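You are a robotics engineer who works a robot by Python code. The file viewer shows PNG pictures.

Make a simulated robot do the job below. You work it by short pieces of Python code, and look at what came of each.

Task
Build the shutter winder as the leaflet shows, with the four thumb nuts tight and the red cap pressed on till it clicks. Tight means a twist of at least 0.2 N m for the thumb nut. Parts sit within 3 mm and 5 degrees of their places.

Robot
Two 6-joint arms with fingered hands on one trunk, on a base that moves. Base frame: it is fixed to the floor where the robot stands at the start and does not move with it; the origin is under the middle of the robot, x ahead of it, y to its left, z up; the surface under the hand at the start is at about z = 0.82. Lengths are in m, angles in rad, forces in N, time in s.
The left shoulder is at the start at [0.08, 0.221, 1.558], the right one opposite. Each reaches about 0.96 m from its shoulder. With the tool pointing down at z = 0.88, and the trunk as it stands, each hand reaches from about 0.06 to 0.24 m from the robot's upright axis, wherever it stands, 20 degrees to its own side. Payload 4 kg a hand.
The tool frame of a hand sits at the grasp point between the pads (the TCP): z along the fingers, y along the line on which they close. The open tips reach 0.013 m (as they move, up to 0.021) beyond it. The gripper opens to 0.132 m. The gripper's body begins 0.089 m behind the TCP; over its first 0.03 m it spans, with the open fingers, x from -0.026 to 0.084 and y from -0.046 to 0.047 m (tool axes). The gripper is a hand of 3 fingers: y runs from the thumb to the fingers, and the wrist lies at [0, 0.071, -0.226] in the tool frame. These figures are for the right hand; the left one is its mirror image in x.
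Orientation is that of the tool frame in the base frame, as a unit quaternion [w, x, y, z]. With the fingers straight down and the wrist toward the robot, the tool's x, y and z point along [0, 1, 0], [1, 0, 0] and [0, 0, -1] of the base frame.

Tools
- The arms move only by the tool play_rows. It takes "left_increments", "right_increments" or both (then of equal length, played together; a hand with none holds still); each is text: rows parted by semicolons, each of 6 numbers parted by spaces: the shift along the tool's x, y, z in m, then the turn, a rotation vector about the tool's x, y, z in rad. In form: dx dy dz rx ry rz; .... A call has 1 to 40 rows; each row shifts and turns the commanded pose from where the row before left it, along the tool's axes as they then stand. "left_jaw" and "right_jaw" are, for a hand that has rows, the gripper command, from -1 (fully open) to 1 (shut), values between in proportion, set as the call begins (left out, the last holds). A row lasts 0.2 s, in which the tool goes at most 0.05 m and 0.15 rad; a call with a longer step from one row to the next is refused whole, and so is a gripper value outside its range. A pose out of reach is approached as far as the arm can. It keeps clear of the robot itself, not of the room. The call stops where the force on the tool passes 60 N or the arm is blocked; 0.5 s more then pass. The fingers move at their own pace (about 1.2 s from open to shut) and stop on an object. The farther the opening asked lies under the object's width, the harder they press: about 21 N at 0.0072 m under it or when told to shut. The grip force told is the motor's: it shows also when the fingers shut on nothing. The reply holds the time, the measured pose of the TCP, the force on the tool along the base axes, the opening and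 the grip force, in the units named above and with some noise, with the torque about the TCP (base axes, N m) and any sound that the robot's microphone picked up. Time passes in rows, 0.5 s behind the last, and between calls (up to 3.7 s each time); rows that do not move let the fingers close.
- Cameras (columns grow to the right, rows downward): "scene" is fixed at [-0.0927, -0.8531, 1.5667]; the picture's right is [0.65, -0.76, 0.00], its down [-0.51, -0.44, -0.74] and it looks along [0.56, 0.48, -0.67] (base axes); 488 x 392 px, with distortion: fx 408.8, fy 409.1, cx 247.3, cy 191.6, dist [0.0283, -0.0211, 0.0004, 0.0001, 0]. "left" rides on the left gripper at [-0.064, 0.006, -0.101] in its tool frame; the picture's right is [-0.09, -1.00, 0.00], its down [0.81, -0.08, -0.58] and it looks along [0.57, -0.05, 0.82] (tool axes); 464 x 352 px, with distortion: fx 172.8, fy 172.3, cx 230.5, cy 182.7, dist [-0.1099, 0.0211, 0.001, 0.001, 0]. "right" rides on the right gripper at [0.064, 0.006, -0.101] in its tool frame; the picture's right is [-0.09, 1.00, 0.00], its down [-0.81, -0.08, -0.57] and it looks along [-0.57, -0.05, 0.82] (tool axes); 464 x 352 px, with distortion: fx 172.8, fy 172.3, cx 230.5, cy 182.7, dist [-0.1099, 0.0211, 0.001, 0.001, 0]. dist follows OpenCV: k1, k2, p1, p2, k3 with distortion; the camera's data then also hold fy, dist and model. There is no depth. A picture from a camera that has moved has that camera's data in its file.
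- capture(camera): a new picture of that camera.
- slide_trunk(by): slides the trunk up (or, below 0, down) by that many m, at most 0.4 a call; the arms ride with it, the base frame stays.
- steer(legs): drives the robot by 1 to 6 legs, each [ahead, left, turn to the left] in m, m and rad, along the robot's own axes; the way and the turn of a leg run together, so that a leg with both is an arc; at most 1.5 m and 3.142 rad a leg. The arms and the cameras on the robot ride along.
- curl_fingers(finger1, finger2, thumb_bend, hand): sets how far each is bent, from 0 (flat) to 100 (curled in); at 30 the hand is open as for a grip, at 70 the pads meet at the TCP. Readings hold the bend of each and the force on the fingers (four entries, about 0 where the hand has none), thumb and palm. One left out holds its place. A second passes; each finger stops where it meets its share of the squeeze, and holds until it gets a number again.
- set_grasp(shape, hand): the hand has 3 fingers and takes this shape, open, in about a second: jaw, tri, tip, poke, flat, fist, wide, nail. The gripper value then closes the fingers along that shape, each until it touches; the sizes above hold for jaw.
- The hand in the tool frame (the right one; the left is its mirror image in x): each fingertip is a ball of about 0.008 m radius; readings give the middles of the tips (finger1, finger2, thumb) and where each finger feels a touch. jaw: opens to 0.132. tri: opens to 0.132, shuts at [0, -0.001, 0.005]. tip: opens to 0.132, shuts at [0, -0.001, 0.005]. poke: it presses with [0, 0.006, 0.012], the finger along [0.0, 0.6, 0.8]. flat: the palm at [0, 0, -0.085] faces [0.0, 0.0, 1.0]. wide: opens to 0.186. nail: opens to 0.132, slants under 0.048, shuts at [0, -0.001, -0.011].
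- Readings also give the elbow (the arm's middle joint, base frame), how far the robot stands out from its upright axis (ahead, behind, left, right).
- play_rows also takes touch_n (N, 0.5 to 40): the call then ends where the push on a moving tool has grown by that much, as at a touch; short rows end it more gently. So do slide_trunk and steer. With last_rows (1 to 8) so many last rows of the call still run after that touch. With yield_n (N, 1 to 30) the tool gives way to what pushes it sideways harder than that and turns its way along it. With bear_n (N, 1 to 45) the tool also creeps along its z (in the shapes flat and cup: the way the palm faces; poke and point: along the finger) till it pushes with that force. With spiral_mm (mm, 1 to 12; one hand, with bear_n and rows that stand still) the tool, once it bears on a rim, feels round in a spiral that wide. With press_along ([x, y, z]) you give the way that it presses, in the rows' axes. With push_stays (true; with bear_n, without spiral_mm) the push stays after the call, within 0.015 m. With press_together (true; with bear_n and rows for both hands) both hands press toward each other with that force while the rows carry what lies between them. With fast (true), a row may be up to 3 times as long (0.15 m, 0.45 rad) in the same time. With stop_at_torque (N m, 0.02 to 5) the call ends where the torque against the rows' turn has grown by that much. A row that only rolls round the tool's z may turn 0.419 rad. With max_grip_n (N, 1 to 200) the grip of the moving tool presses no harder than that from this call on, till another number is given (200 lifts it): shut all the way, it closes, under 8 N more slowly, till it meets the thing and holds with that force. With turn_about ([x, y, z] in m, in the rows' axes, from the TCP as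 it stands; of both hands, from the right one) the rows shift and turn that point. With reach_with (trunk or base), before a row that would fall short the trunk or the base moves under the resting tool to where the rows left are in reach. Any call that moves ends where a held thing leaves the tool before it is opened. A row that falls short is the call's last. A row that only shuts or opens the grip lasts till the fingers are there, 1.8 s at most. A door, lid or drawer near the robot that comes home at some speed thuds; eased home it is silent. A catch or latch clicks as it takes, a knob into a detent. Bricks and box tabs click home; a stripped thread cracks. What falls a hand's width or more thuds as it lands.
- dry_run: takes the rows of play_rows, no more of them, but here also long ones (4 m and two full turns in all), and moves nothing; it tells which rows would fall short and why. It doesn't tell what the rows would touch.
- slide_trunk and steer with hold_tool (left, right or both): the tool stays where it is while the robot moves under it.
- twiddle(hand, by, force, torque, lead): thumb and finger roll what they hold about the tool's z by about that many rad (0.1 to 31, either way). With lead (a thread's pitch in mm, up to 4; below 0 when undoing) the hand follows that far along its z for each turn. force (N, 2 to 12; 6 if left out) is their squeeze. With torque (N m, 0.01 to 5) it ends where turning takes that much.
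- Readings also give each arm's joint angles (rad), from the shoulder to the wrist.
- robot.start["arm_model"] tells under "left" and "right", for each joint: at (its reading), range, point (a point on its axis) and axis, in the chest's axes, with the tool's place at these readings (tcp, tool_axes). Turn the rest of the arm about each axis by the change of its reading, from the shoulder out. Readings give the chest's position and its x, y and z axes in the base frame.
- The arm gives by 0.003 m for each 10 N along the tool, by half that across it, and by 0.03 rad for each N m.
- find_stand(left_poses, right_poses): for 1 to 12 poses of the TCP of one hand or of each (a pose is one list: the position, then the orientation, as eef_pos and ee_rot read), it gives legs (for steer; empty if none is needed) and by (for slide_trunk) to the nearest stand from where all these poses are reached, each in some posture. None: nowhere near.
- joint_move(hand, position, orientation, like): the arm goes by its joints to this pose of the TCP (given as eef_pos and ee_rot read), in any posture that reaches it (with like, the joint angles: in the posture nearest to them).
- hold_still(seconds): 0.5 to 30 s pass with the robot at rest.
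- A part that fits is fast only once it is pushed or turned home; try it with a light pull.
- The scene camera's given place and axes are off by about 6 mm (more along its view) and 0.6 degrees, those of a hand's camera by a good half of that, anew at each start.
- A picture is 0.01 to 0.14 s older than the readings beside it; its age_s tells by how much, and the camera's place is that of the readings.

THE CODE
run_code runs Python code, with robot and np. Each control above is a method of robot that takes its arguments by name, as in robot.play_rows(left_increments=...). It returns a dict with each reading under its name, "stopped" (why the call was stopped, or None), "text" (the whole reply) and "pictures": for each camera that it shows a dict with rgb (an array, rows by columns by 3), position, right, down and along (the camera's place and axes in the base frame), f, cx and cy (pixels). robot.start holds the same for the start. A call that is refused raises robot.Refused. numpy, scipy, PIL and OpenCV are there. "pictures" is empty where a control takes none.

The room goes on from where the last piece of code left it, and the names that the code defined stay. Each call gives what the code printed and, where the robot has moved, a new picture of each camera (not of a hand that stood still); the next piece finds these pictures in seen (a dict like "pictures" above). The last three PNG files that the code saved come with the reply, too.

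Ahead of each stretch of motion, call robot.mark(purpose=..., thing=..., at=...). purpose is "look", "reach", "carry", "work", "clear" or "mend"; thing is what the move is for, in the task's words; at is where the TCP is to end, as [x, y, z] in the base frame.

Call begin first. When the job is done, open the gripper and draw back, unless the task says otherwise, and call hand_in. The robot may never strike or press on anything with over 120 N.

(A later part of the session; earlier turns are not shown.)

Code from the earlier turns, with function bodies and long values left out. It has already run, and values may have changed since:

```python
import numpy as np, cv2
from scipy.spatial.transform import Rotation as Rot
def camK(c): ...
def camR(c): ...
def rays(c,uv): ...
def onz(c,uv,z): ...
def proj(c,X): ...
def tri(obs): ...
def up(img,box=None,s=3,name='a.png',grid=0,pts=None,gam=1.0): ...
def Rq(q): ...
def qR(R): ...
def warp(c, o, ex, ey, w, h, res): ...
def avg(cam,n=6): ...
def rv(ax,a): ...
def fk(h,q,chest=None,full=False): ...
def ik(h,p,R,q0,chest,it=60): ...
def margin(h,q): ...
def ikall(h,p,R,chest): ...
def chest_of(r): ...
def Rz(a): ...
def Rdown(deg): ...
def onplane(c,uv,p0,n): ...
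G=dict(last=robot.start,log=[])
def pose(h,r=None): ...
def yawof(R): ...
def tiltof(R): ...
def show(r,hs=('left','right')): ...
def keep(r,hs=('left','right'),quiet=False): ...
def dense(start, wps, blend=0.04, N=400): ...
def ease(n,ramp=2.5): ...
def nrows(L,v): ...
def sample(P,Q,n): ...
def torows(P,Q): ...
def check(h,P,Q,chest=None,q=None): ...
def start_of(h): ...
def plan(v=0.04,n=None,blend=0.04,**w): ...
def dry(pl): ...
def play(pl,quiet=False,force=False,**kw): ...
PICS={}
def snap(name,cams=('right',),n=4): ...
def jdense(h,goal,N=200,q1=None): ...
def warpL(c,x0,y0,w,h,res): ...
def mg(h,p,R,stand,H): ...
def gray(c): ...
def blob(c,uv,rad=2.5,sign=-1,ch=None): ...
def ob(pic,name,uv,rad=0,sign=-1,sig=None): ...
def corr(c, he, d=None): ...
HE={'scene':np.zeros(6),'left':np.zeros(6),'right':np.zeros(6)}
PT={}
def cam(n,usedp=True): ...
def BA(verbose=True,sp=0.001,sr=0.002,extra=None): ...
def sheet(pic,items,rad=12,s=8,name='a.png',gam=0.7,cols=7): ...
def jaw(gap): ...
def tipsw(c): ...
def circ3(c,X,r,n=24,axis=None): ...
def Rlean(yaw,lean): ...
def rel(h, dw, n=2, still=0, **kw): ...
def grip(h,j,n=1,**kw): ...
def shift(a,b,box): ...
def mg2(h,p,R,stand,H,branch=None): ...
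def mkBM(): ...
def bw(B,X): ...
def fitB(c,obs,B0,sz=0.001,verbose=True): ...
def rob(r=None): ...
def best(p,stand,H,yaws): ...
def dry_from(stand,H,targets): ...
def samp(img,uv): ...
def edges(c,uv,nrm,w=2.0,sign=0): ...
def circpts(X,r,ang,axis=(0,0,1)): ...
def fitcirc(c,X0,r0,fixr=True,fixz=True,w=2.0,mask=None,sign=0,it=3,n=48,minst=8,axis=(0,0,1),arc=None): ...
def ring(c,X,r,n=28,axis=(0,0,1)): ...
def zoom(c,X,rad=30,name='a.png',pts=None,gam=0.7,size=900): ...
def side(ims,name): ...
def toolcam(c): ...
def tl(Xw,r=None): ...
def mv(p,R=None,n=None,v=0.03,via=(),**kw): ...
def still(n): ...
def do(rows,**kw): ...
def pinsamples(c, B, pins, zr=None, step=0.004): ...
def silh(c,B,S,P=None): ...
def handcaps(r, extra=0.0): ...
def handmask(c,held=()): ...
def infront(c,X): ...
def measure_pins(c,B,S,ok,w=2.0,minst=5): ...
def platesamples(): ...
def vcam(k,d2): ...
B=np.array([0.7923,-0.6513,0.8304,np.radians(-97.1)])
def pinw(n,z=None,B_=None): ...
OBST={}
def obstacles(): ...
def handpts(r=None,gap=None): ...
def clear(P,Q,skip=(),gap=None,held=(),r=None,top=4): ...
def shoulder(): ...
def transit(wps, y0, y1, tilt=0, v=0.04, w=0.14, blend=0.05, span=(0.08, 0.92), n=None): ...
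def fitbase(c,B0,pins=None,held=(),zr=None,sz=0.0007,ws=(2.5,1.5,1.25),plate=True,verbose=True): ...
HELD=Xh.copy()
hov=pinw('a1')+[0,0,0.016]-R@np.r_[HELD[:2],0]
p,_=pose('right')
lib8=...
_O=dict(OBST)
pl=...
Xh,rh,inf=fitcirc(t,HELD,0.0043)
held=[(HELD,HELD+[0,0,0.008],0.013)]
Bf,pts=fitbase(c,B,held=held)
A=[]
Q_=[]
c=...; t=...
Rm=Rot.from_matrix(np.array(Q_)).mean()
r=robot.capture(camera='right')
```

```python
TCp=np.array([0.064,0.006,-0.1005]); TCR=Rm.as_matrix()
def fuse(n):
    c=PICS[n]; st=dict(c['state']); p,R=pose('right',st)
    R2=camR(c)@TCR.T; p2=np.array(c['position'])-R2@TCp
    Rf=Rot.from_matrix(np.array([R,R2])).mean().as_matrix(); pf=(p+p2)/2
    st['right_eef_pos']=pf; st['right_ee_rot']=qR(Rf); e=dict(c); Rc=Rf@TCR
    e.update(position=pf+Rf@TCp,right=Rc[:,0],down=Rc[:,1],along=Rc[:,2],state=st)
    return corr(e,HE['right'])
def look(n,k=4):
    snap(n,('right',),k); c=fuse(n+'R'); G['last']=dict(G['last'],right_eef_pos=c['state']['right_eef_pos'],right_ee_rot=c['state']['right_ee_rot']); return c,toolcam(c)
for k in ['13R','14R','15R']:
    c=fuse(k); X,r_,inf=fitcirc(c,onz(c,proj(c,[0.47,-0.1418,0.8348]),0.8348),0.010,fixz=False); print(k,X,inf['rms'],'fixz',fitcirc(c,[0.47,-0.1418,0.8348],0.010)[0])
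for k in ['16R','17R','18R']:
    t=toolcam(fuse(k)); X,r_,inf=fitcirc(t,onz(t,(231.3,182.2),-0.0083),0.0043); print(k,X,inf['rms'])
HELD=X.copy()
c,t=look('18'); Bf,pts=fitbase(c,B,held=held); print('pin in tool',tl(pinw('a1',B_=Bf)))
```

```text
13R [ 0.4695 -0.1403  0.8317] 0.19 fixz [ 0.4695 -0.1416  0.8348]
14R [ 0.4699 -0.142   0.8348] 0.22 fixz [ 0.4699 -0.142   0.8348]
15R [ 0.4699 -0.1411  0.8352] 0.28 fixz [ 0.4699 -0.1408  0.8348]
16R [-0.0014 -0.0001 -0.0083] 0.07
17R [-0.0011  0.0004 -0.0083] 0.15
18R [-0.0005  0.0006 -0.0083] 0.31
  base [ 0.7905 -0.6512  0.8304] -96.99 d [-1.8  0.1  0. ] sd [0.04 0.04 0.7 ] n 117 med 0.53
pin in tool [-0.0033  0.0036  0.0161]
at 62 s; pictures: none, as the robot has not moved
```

```python
HELD=np.array([-0.0008,0.0005,-0.0083])
def step(dt,n=3,R=None,**kw):
    # shift by dt (tool axes), optionally turning to the world orientation R
    p,R0_=pose('right'); return mv(p+R0_@np.array(dt,float),R0_ if R is None else R,n=n,**kw)
d=tl(pinw('a1',B_=Bf))-HELD
r=step([d[0],d[1],d[2]-0.008-0.003],n=4)
c,t=look('19'); Bf,pts=fitbase(c,B,held=held); Xh=fitcirc(t,HELD,0.0043)[0]
print('pin in tool',tl(pinw('a1',B_=Bf)),'hole',Xh)
up(c,(170,110,300,220),8,'a.png',grid=10,gam=0.7,pts=np.vstack([pts,ring(t,Xh,0.0043)]))
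```

```text
check right rows 4 minmargin 0.56 endmargin 0.57 maxerr 0.0000 maxdq 0.02 q [ 0.63  0.37  0.    1.33  0.43 -1.15  2.43]
t 63.6 stopped: None
  right [ 0.7967 -0.6013  0.8953] yaw -167.8 z [ 0.0031 -0.0025 -1.    ] F [0.8, 0.5, 0.2] T [-0.04, -0.03, 0.0] gap 0.0116 grip 4.7 ff [2.0, 2.8, 0.0, 0.1, 3.9, 0.0]
  > right joints allow a turn about the tool's z of: [0.349, -5.585]
  err right [-0.5712  0.9697 -0.8035] mm [-0.0438  0.0185  0.0104] deg
  base [ 0.79   -0.6508  0.8304] -97.02 d [-2.3  0.5  0. ] sd [0.04 0.05 0.7 ] n 105 med 0.5
pin in tool [-0.0001  0.0013  0.0024] hole [-0.0009  0.0005 -0.0083]
at 64 s; pictures: scene, right, a.png
```

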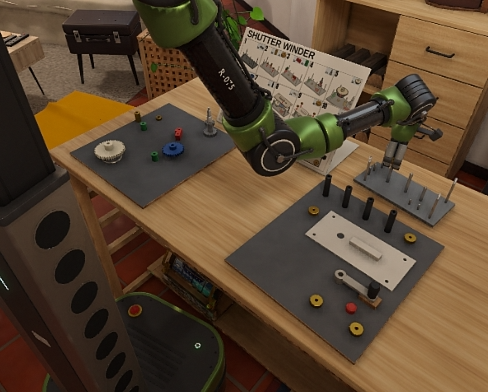

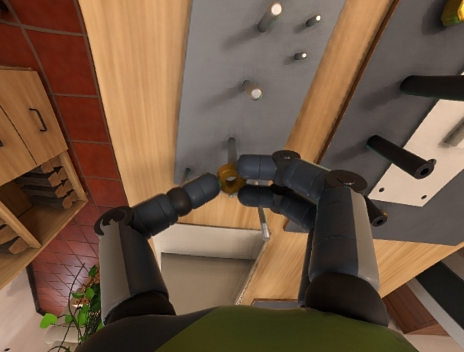

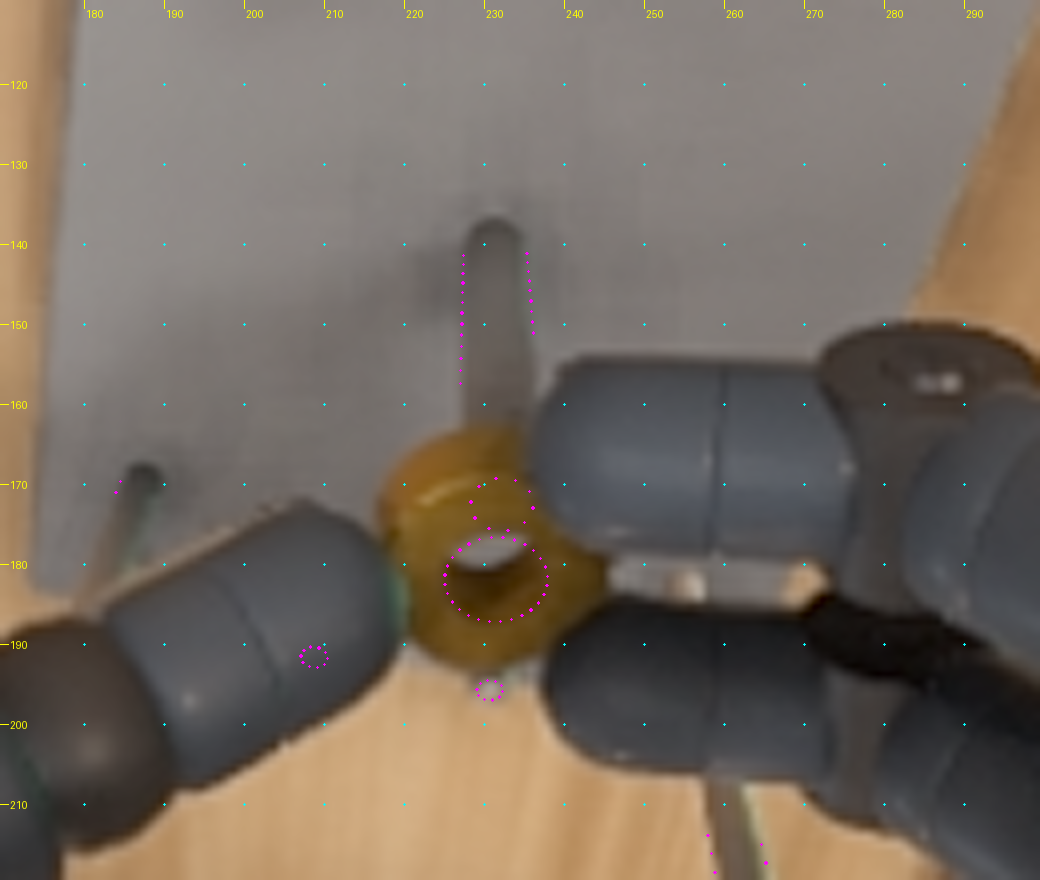

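```python
robot.mark(purpose='carry',thing='short brass spacer',at=[float(v) for v in pinw('a1',0.003)])
r=do('0.0005 0.0006 0.001 0 0 0; 0 0 0.002 0 0 0; 0 0 0.002 0 0 0; 0 0 0.003 0 0 0; 0 0 0.003 0 0 0; 0 0 0.004 0 0 0',touch_n=2.5)
c,t=look('20'); Bf,pts=fitbase(c,B,held=held)
print('pin in tool',tl(pinw('a1',B_=Bf)))
up(c,(170,110,300,220),8,'a.png',grid=10,gam=0.7)
```

```text
t 65.5 stopped: None
  right [ 0.7963 -0.6005  0.8815] yaw -167.8 z [ 0.0031 -0.0025 -1.    ] F [0.2, -0.5, -0.4] T [-0.02, -0.01, 0.01] gap 0.0099 grip 3.7 ff [1.4, 2.3, 0.1, 0.0, 2.7, 0.0]
  > right joints allow a turn about the tool's z of: [0.349, -2.094]
  base [ 0.7909 -0.651   0.8304] -97.03 d [-1.4  0.3 -0. ] sd [0.04 0.04 0.7 ] n 108 med 0.47
pin in tool [ 0.      0.0002 -0.0119]
at 65 s; pictures: scene, right, a.png
```

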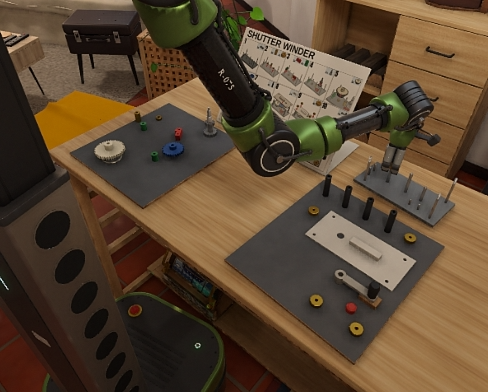

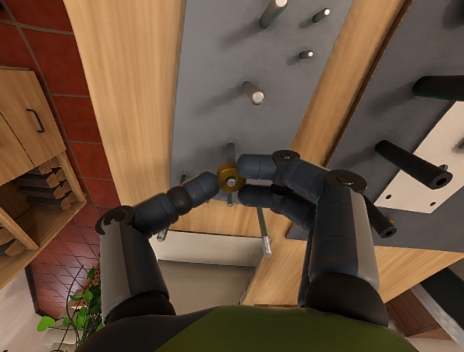

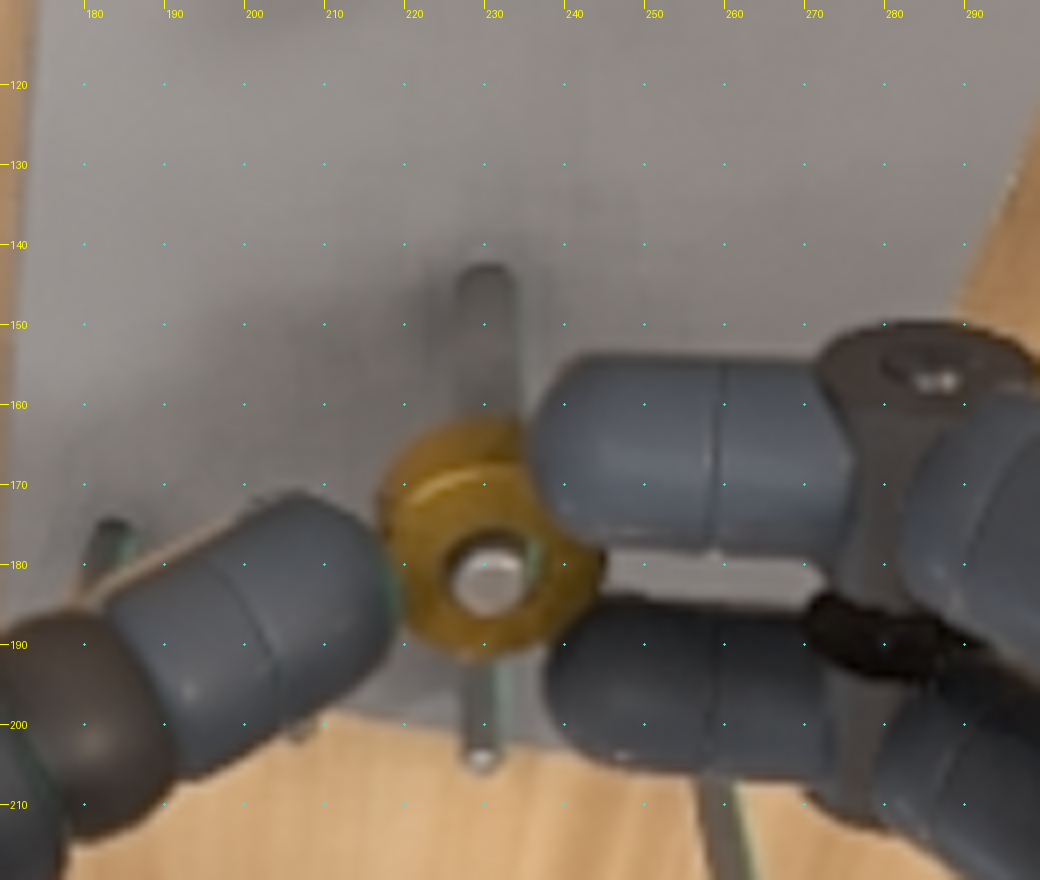

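```python
r=step([0,0,0.049],n=10,touch_n=3.5)
robot.mark(purpose='clear',thing='short brass spacer',at=[0.797,-0.60,0.93])
r=grip('right',jaw(0.031),2)
c,t=look('21'); Bf,pts=fitbase(c,B)
up(c,(150,110,320,230),7,'a.png',grid=10,gam=0.7,pts=ring(c,pinw('a1',0.008,Bf),0.01))
```

```text
check right rows 10 minmargin 0.59 endmargin 0.66 maxerr 0.0000 maxdq 0.03 q [ 0.62  0.38  0.    1.12  0.48 -0.97  2.34]
t 68.4 stopped: None
  right [ 0.7964 -0.6014  0.8333] yaw -167.8 z [ 0.0031 -0.0025 -1.    ] F [-2.5, -0.6, 0.5] T [0.0, 0.0, -0.02] gap 0.0107 grip 4.0 ff [2.6, 3.3, 0.0, 0.0, 2.2, 0.0]
  > right joints allow a turn about the tool's z of: [0.349, -1.396]
  err right [-1.0219  0.0532  0.7809] mm [-0.0123  0.0261  0.0118] deg
t 69.8 stopped: None
  right [ 0.7973 -0.6002  0.8321] yaw -167.8 z [ 0.0031 -0.0025 -1.    ] F [0.0, 0.8, 0.3] T [-0.02, 0.02, -0.02] gap 0.0302 grip 0.0 ff [0.0, 0.0, 0.0, 0.1, 0.1, 0.0]
  > right joints allow a turn about the tool's z of: [0.349, -1.396]
<string>:35: RuntimeWarning: invalid value encountered in cast
  base [ 0.7903 -0.6501  0.8304] -97.05 d [-2.   1.2  0. ] sd [0.04 0.03 0.7 ] n 144 med 0.67
at 70 s; pictures: scene, right, a.png
```

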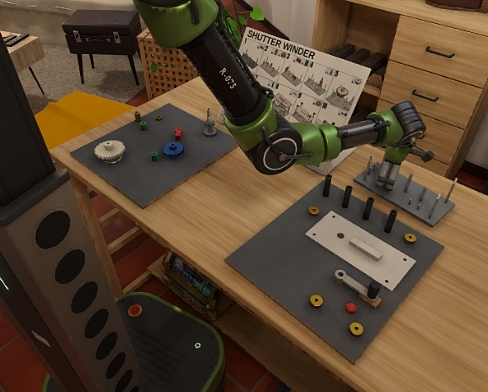

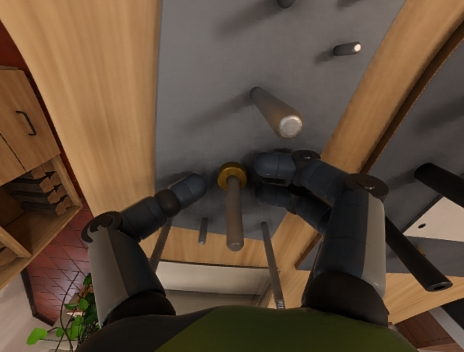

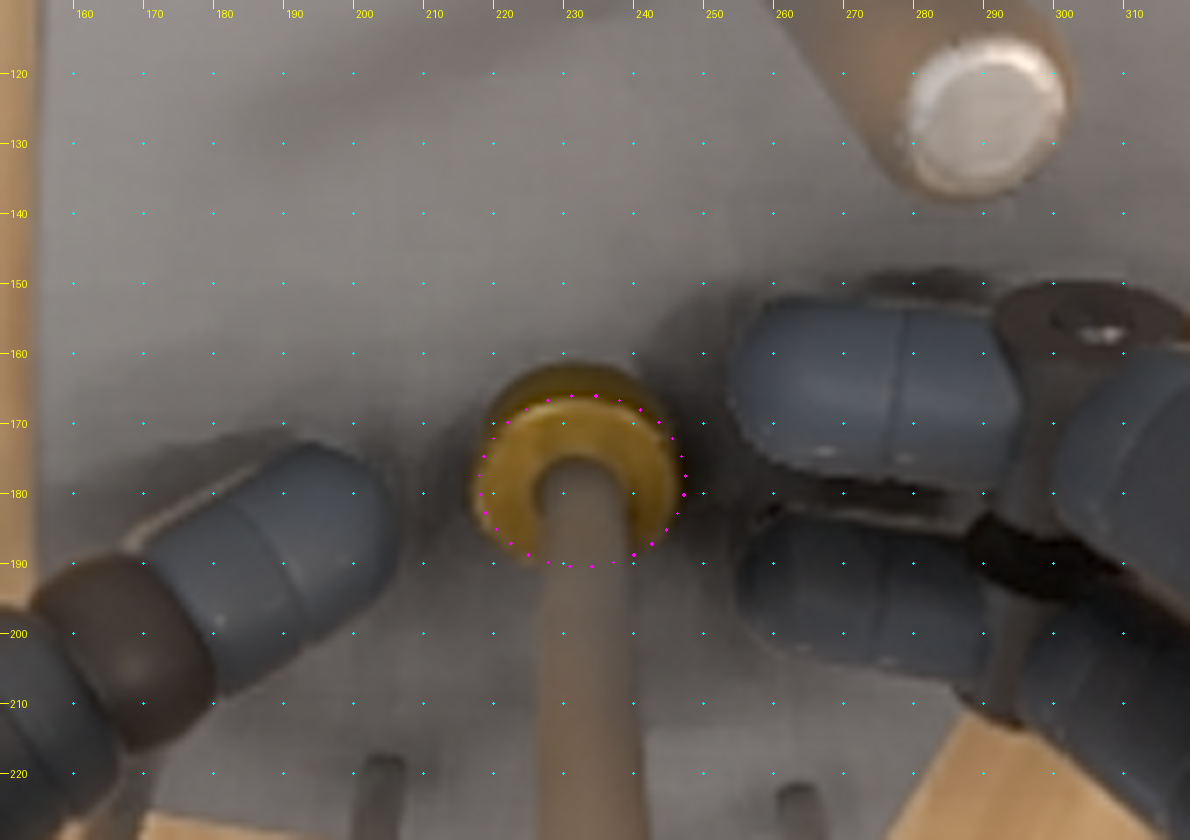

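```python
B=np.array([0.7905,-0.6509,0.8304,np.radians(-97.03)])
def go(wps,y1,tilt=0,skip=(),y0=None,minc=6,run=True,gapc=None,heldc=(),tk={},**kw):
    if y0 is None: y0=yawof(pose('right')[1]); y0=G.get('yaw',y0)+((y0-G.get('yaw',y0)+180)%360-180)
    pl=transit(wps,y0,y1,tilt=tilt,**tk); cl=clear(*pl['right'],skip=skip,gap=gapc,held=heldc,top=5); print('  clear',cl)
    if not run: check('right',*pl['right']); return pl
    if min(v for k,v in cl if k!='table')<minc: raise Exception('too close')
    r=play(pl,**kw); G['yaw']=y1; return r
G['yaw']=-168
p,_=pose('right'); X=PT['wB']; R=Rdown(-88); hov=np.r_[X[:2],0.852]-R@[0,0.001,0]
robot.mark(purpose='reach',thing='short brass spacer',at=[float(X[0]),float(X[1]),0.827])
r=go([(np.r_[p[:2],0.965],0.035),((0.64,-0.47,0.97),0.1),(np.r_[hov[:2],0.965],0.07),hov],-88,skip=('wB',),tk=dict(span=(0.12,0.88),v=0.047))
c,t=look('22'); X,r_,inf=fitcirc(c,np.r_[X[:2],0.8348],0.010,w=3); print(X,tl(X),inf['rms'])
up(c,None,3,'a.png',grid=20,gam=0.8,pts=ring(c,X,0.01))
```

```text
clear [('table', 7.9), ('a1', 12.1), ('s2', 13.1), ('a2', 27.4), ('s1', 27.9)]
  check right rows 24 minmargin 0.43 endmargin 0.74 maxerr 0.0000 maxdq 0.18 q [-0.71  0.52  0.    0.97  0.52 -0.99  2.26]
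t 75.4 stopped: None
  right [0.6007 0.1063 0.8532] yaw -88.1 z [-0.0001  0.006  -1.    ] F [0.7, 0.0, 0.5] T [-0.03, 0.02, 0.02] gap 0.0303 grip 0.0 ff [0.0, 0.0, 0.0, 0.1, 0.0, 0.0]
  > right joints allow a turn about the tool's z of: [0.524, -1.047]
  err right [-0.0381 -0.3768  1.2   ] mm [ 0.3437  0.006  -0.0521] deg
[0.6016 0.1063 0.8348] [0.001  0.     0.0191] 0.12
at 75 s; pictures: scene, right, a.png
```

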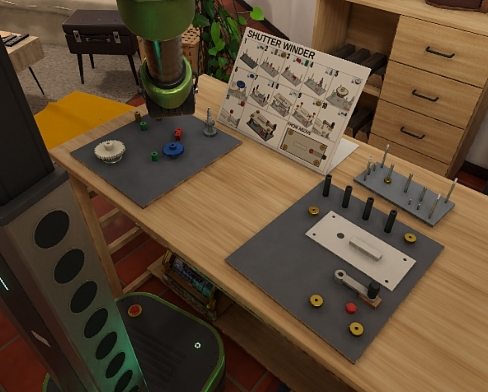

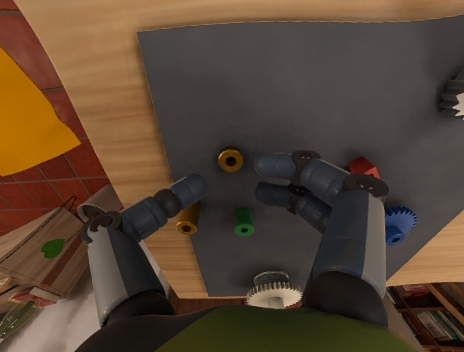

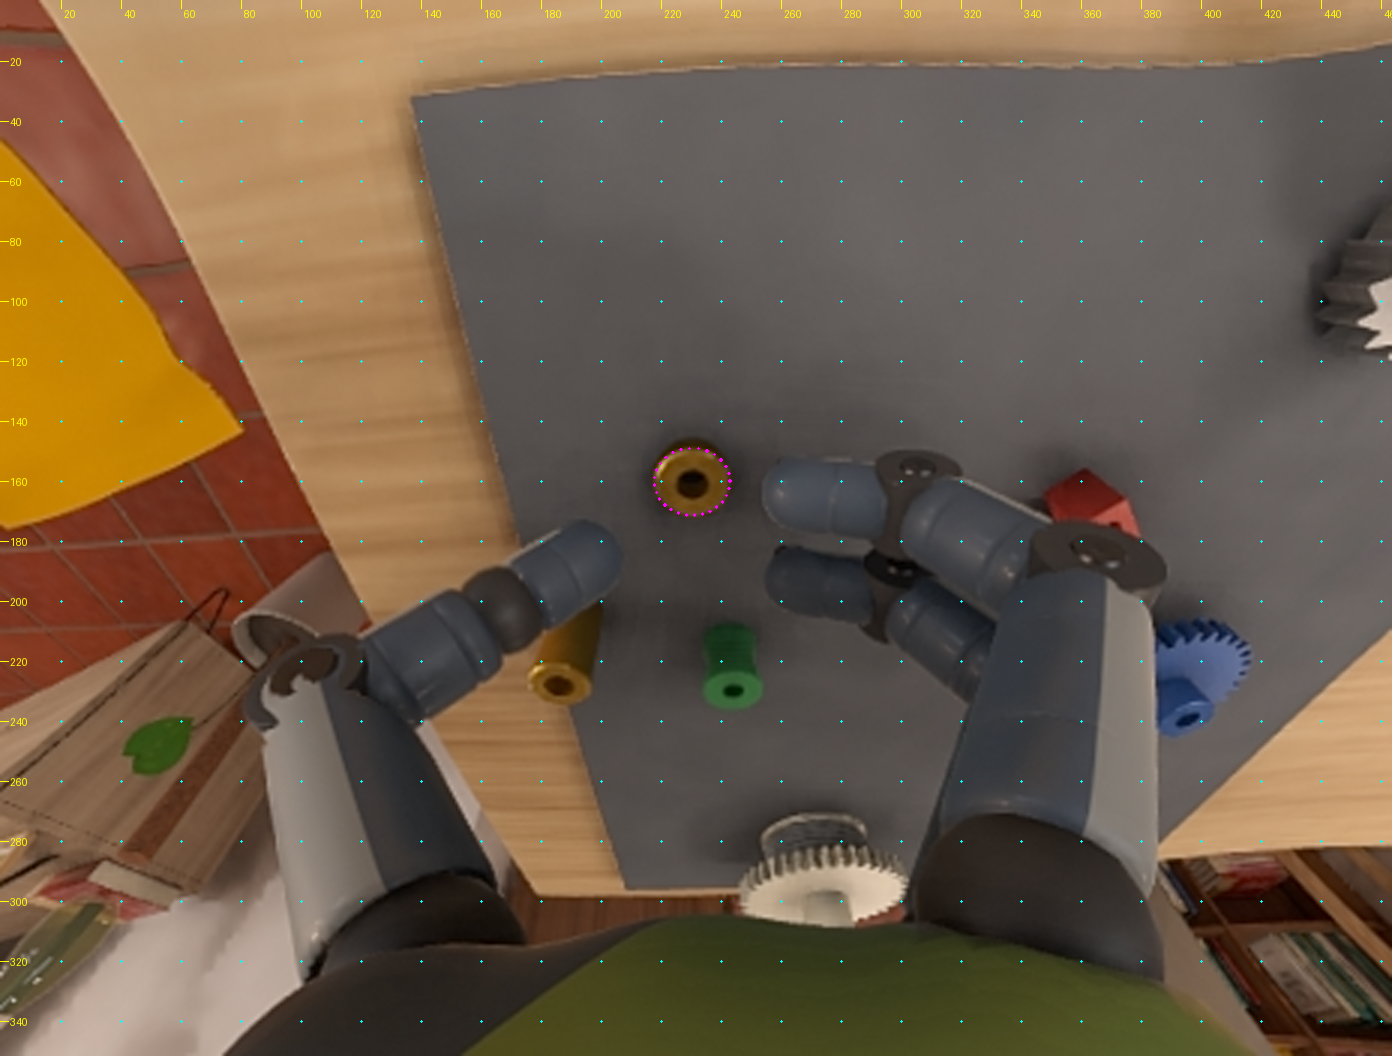

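```python
ob('22R','wB',proj(c,X),sig=0.3); ob('22R','sp',(186,227.6),5.5); ob('22R','g2',(244,229.6),4); ob('22R','blue',(395,239),4.5); ob('22R','mL4',(136.3,31.7)); ob('22R','mL1',(207.6,295.7))
r=step([tl(X)[0],tl(X)[1]-0.0005,pose('right')[0][2]-0.8285],n=5,R=Rdown(-88),touch_n=3)
r=do(still(3),bear_n=3)
c,t=look('23'); X,r_,inf=fitcirc(c,X,0.010,w=2.5); print(X,tl(X),inf['rms'])
if np.abs(tl(X)[:2]).max()<0.003:
    r=do(still(6),bear_n=3,right_jaw=1.0,max_grip_n=6); zt=r['right_eef_pos'][2]
    robot.mark(purpose='carry',thing='short brass spacer',at=[float(v) for v in pinw('a3',0.019)])
    r=rel('right',(0,0,0.024),3)
    c,t=look('24'); Xh,_,inf=fitcirc(t,[0,0,-0.009],0.0043,w=3); print(Xh,inf['rms'],zt)
    up(c,(180,135,300,225),8,'a.png',grid=10,gam=0.7,pts=ring(t,Xh,0.0043))
```

```text
check right rows 5 minmargin 0.75 endmargin 0.80 maxerr 0.0000 maxdq 0.05 q [-0.7   0.54  0.    0.87  0.56 -0.92  2.2 ]
t 77.1 stopped: None
  right [0.6007 0.1066 0.8305] yaw -87.9 z [ 0.004   0.0001 -1.    ] F [-1.4, 0.5, 0.5] T [-0.01, -0.01, 0.02] gap 0.0303 grip 0.1 ff [0.1, 0.0, 0.0, 0.1, 0.1, 0.0]
  > right joints allow a turn about the tool's z of: [0.524, -0.698]
  err right [-0.9065 -0.2096  1.9971] mm [ 0.004  -0.2291  0.0624] deg
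t 78.0 stopped: None
  right [0.601  0.1073 0.8255] yaw -87.9 z [ 0.004   0.0001 -1.    ] F [0.3, -0.5, 1.8] T [0.03, 0.0, 0.01] gap 0.0309 grip 0.1 ff [0.1, 0.0, 0.1, 0.1, 1.0, 0.1]
  > right joints allow a turn about the tool's z of: [0.524, -0.698]
[0.6017 0.1058 0.8348] [ 0.      0.0014 -0.0091] 0.15
t 80.0 stopped: None
  right [0.601  0.1069 0.8252] yaw -88.1 z [ 0.004   0.0001 -1.    ] F [-0.1, -0.1, 2.5] T [-0.03, -0.02, 0.03] gap 0.0113 grip 5.6 ff [3.9, 3.2, 0.1, 0.0, 6.1, 0.1]
  > right joints allow a turn about the tool's z of: [0.524, -0.698]
t 81.1 stopped: None
  right [0.601  0.1052 0.848 ] yaw -88.1 z [ 0.004   0.0001 -1.    ] F [-0.5, 0.8, -0.6] T [-0.04, -0.02, 0.0] gap 0.011 grip 6.3 ff [3.6, 3.0, 0.0, 0.0, 5.3, 0.0]
  > right joints allow a turn about the tool's z of: [0.524, -0.873]
[-0.001   0.0021 -0.009 ] 0.15 0.8252
at 81 s; pictures: scene, right, a.png
```

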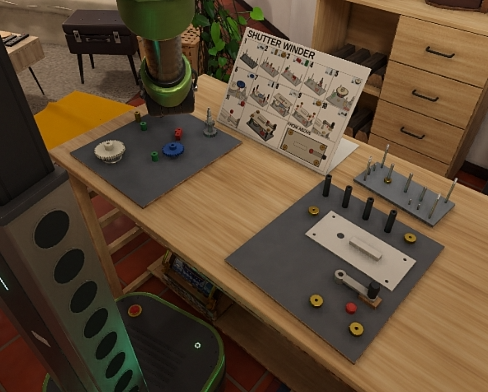

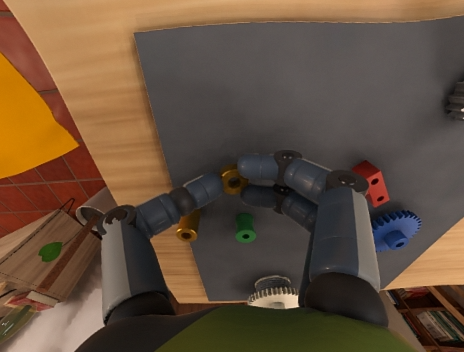

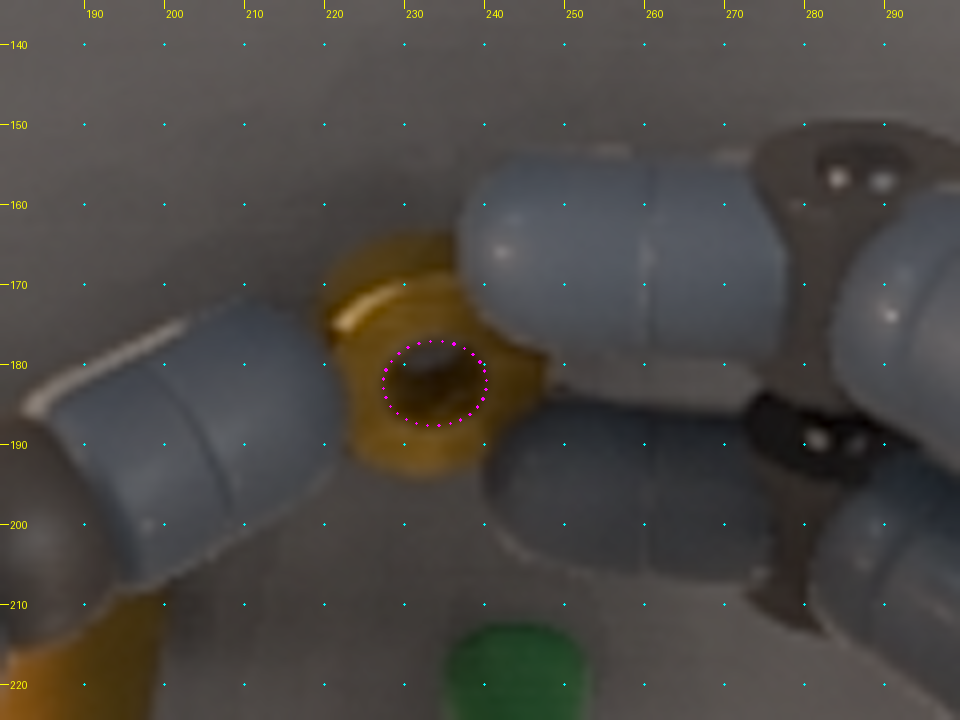

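```python
del OBST['wB']
HELD=np.array([-0.0005,0.0021,-0.0095]); held=[(HELD,HELD+[0,0,0.008],0.013)]
ZR={'a1':(0.012,0.06)}
p,_=pose('right'); R=Rdown(-178); hov=pinw('a3')+[0,0,0.007]-R@np.r_[HELD[:2],0]
r=go([(np.r_[p[:2],0.97],0.06),((0.63,-0.47,0.97),0.1),(np.r_[hov[:2],0.955],0.04),hov],-178,skip=('a3',),tk=dict(span=(0.1,0.85),v=0.047))
c,t=look('25'); Bf,pts=fitbase(c,B,held=held,zr=ZR); Xh,_,inf=fitcirc(t,HELD,0.0043)
print('pin in tool',tl(pinw('a3',B_=Bf)),'hole',Xh,inf['rms'])
up(c,(90,20,370,260),5,'a.png',grid=20,gam=0.8,pts=np.vstack([pts,ring(t,Xh,0.0043)]))
```

```text
clear [('s4', 14.6), ('a2', 24.0), ('table', 24.1), ('sp', 30.0), ('s3', 38.9)]
  check right rows 24 minmargin 0.35 endmargin 0.59 maxerr 0.0000 maxdq 0.19 q [ 0.78  0.47  0.    1.13  0.44 -1.05  2.41]
t 86.5 stopped: None
  right [ 0.7867 -0.6977  0.8849] yaw -177.9 z [-0.0042 -0.0015 -1.    ] F [0.3, -1.4, 0.2] T [0.01, 0.0, 0.02] gap 0.0089 grip 6.5 ff [3.8, 2.6, 0.0, 0.0, 5.3, 0.1]
  > right joints allow a turn about the tool's z of: [0.349, -1.396]
  err right [-0.0415  1.2656  1.5   ] mm [-0.0853  0.2416  0.1068] deg
  base [ 0.7907 -0.6505  0.8304] -97.0 d [0.2 0.4 0. ] sd [0.04 0.03 0.7 ] n 252 med 0.51
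pin in tool [0.0002 0.002  0.0085] hole [ 0.0003  0.0015 -0.0095] 0.22
at 87 s; pictures: scene, right, a.png
```

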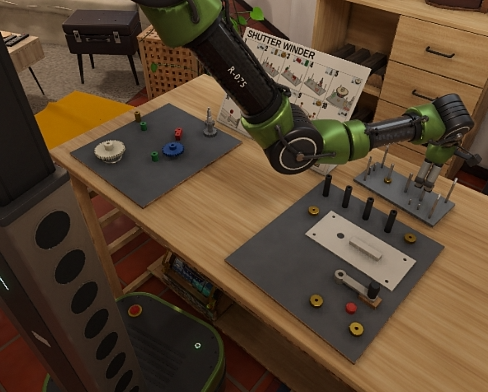

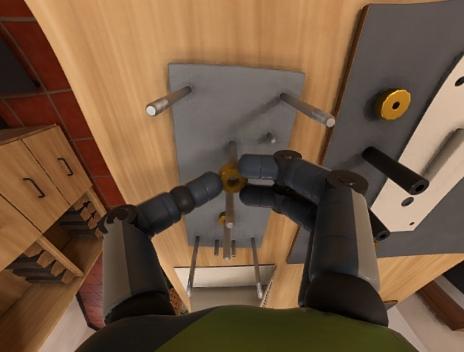

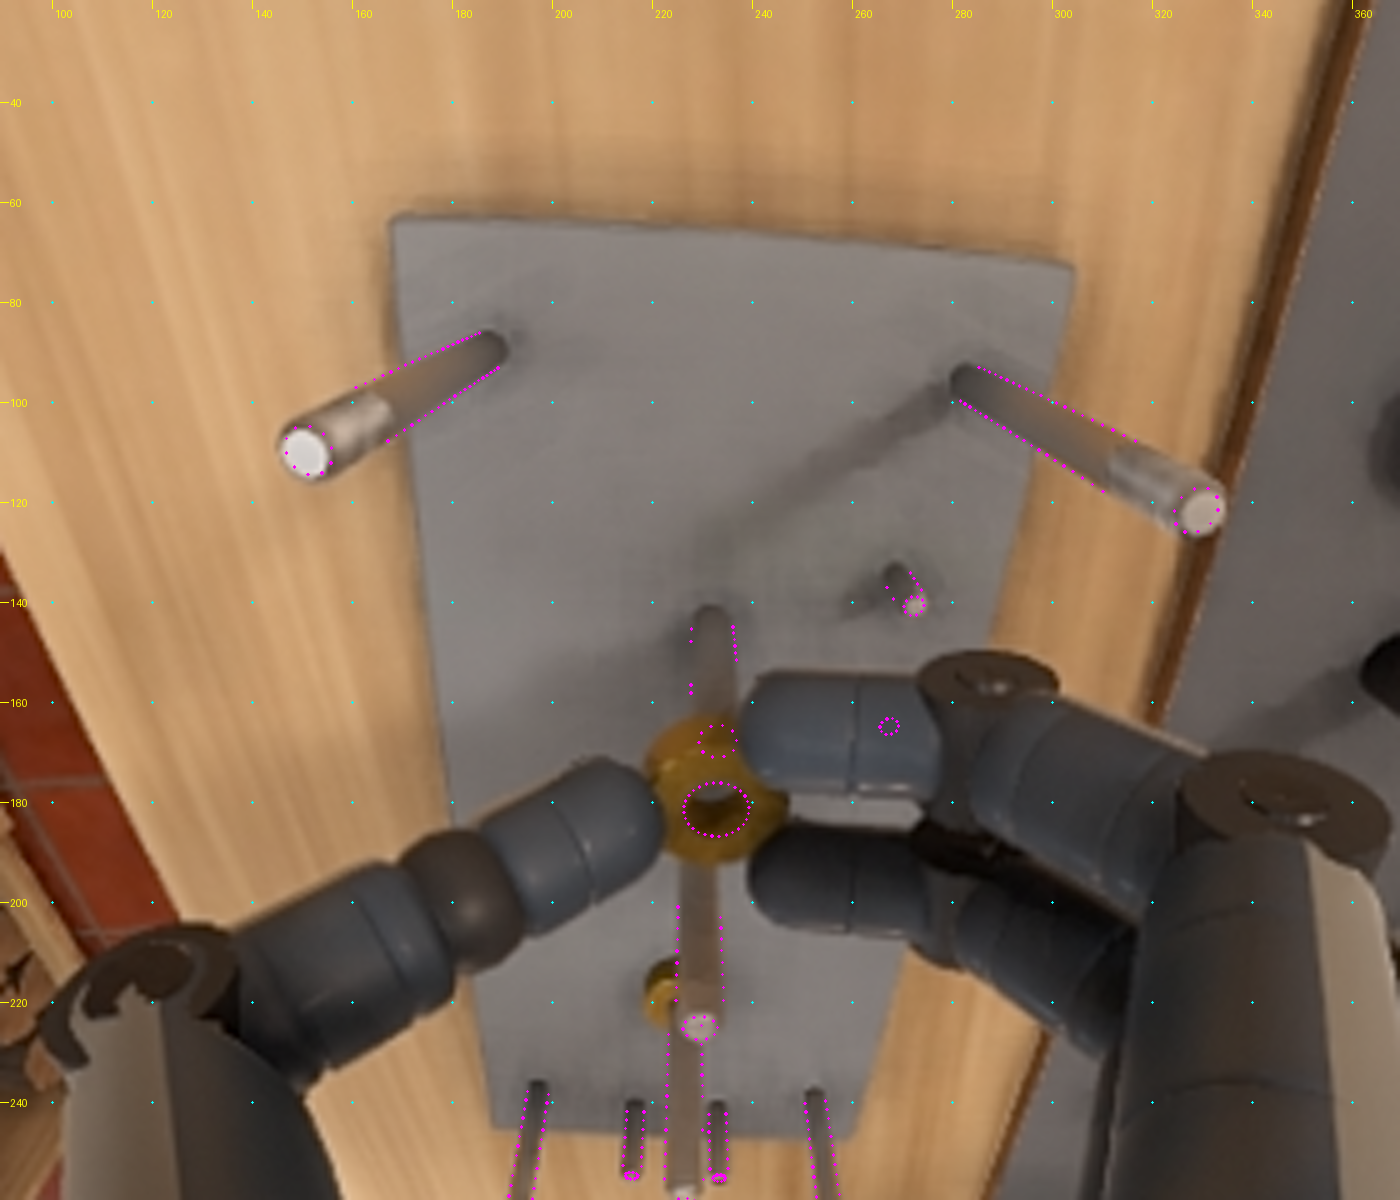

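```python
r=do('0 0.0003 0.004 0 0 0; 0 0 0.004 0 0 0; 0 0 0.002 0 0 0; 0 0 0.002 0 0 0; 0 0 0.003 0 0 0; 0 0 0.004 0 0 0; 0 0 0.005 0 0 0; 0 0 0.005 0 0 0; 0 0 0.005 0 0 0',touch_n=3)
c,t=look('26'); Bf,pts=fitbase(c,B,held=held,zr=ZR); print('pin in tool',tl(pinw('a3',B_=Bf)))
i1=up(c,(170,110,300,220),6,None,grid=10,gam=0.7)
if not r['stopped']:
    robot.mark(purpose='clear',thing='short brass spacer',at=[0.786,-0.698,0.95])
    r=grip('right',jaw(0.031),2)
    c,t=look('27'); Bf,pts=fitbase(c,B,zr=ZR)
    side([i1,up(c,(170,110,300,220),6,None,grid=10,gam=0.7,pts=ring(c,pinw('a3',0.008,Bf),0.01))],'a.png')
else: i1.save('a.png')
```

```text
t 88.8 stopped: None
  right [ 0.7858 -0.6993  0.8516] yaw -177.9 z [-0.0042 -0.0015 -1.    ] F [-0.7, 0.5, 0.3] T [-0.01, 0.01, 0.0] gap 0.0089 grip 5.6 ff [3.7, 3.7, 0.0, 0.0, 4.7, 0.0]
  > right joints allow a turn about the tool's z of: [0.349, -1.047]
  base [ 0.7905 -0.651   0.8304] -97.0 d [ 0.  -0.1  0. ] sd [0.03 0.02 0.7 ] n 200 med 0.52
pin in tool [-0.0006  0.0017 -0.0242]
t 90.2 stopped: None
  right [ 0.786  -0.6997  0.8512] yaw -177.9 z [-0.0042 -0.0015 -1.    ] F [0.4, 0.9, -0.7] T [-0.01, -0.02, 0.01] gap 0.0303 grip 0.0 ff [0.0, 0.0, 0.0, 0.0, 0.0, 0.1]
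  > right joints allow a turn about the tool's z of: [0.349, -1.047]
  base [ 0.7905 -0.651   0.8304] -97.04 d [-0.  -0.1  0. ] sd [0.03 0.02 0.7 ] n 223 med 0.47
at 90 s; pictures: scene, right, a.png
```

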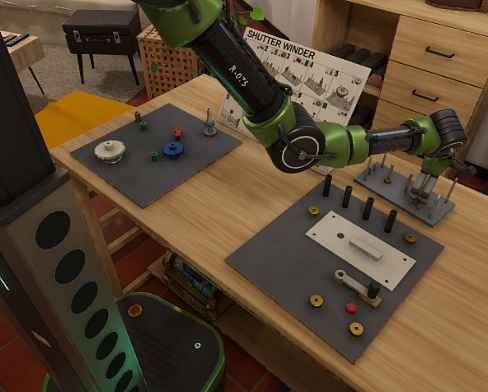

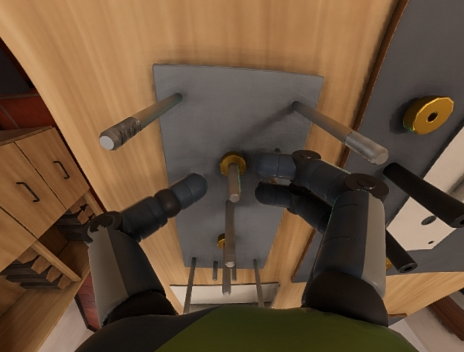

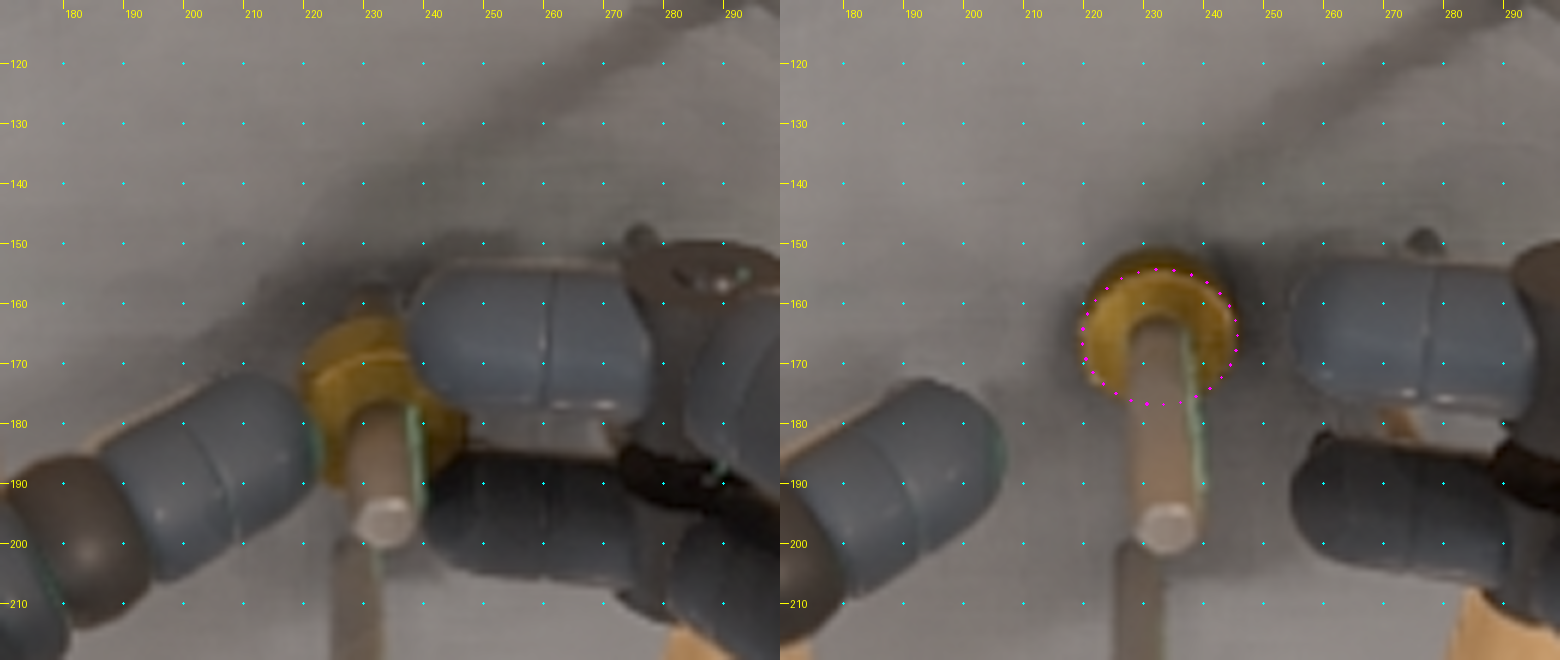

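```python
names=BA(); print({n:PT[n] for n in ['sp','g1','g2','blue','drum','pw1','pw2','sht']})
ZR['a3']=(0.012,0.043)
OBST['w1']=tuple(pinw('a1')[:2])+(0.01,0.83,0.839); OBST['w3']=tuple(pinw('a3')[:2])+(0.01,0.83,0.839)
p,_=pose('right'); X=PT['sp']; R=Rdown(-80); hov=np.r_[X[:2],0.905]
robot.mark(purpose='reach',thing='tall brass spacer',at=[float(X[0]),float(X[1]),0.852])
r=go([(np.r_[p[:2],0.965],0.035),((0.63,-0.47,0.97),0.1),(np.r_[hov[:2],0.97],0.05),hov],-80,skip=('sp',),tk=dict(span=(0.12,0.9),v=0.047))
r=keep(robot.set_grasp(shape='jaw',hand='right'),('right',))
c,t=look('28'); X,r_,inf=fitcirc(c,X,0.008,w=3,fixr=False); print(X,r_,tl(X),inf['rms'])
up(c,None,3,'a.png',grid=20,gam=0.8,pts=np.vstack([ring(c,X,r_),ring(c,np.r_[X[:2],0.826],r_)]))
```

```text
scene [ 0.4  0.8 11.5] [-0.29  0.53 -0.1 ] +- [2.7 2.9 2.1] [0.13 0.13 0.09]
left [3.6 0.3 1.6] [-0.35  0.22  0.21] +- [0.8 1.2 1.5] [0.14 0.11 0.12]
right [-0.8  1.  -2.5] [0.12 0.37 0.32] +- [0.7 1.1 1.4] [0.09 0.09 0.1 ]
0L n 11 rms 0.33 bad [] [-0.  -0.2  0.1]
0R n 14 rms 0.54 bad [('p1', 1.1), ('p2', 1.4)] [-0.2  0.1  0.6]
11R n 9 rms 0.09 bad [] [-0.6  0.  -0.1]
12R n 5 rms 0.13 bad [] [ 0.  -0.2 -0.3]
13R n 9 rms 0.20 bad [] [-0.   0.1 -0.1]
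1L n 9 rms 0.17 bad [] [-0.1  0.3 -0.1]
1S n 53 rms 0.36 bad [('bc3', 1.2)] 
22R n 6 rms 0.16 bad [] [-0.2 -0.2 -0.5]
2L n 14 rms 0.25 bad [] [ 0.4 -0.1  0. ]
2R n 34 rms 0.49 bad [('mR4', 1.2), ('wB', 1.3), ('s2t', 1.3), ('s4t', 1.1)] [ 0.7  0.  -0.2]
3R n 15 rms 0.33 bad [] [-0.1  0.1  0.9]
4R n 8 rms 0.19 bad [] [ 0.   0.1 -0.3]
{'base': 0.8305, 'green': 0.848, 'mat': 0.8243, 'nut': 0.8397, 'pawl': 0.8452, 'pil': 0.8913, 'plate': 0.8302, 'qpin': 0.8488, 'rpin': 0.8539, 'stud': 0.9086, 'wash': 0.8348}
{'sp': array([0.5508, 0.1474, 0.859 ]), 'g1': array([ 0.454 , -0.0492,  0.8481]), 'g2': array([0.5325, 0.0967, 0.848 ]), 'blue': array([ 0.5092, -0.0664,  0.8561]), 'drum': array([0.3796, 0.0535, 0.8759]), 'pw1': array([ 0.5669, -0.0236,  0.8452]), 'pw2': array([ 0.5861, -0.0092,  0.8452]), 'sht': array([ 0.6517, -0.0774,  0.9193])}
  clear [('q1', 8.9), ('q2', 9.4), ('s4', 11.6), ('a3', 12.7), ('w3', 19.1)]
  check right rows 25 minmargin 0.38 endmargin 0.70 maxerr 0.0000 maxdq 0.19 q [-0.81  0.54  0.    1.1   0.5  -1.13  2.3 ]
t 95.9 stopped: None
  right [0.5517 0.1488 0.904 ] yaw -80.0 z [ 0.0002 -0.002  -1.    ] F [0.0, 0.2, -0.2] T [0.0, -0.01, -0.01] gap 0.0307 grip 0.1 ff [0.1, 0.0, 0.0, 0.1, 0.1, 0.1]
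  > right joints allow a turn about the tool's z of: [0.524, -1.222]
  err right [ 0.8718  1.4451 -1.    ] mm [-0.1142 -0.01   -0.0158] deg
t 96.8 stopped: None
  right [0.5517 0.1493 0.9065] yaw -80.1 z [ 0.  0. -1.] F [-0.3, 0.5, -0.9] T [-0.03, 0.0, 0.01] gap 0.1307 grip 0.0 ff [0.1, 0.0, 0.0, 0.0, 0.1, 0.0]
[0.5529 0.1477 0.859 ] 0.006867020064247959 [0.0008 0.002  0.0474] 0.28
at 97 s; pictures: scene, right, a.png
```

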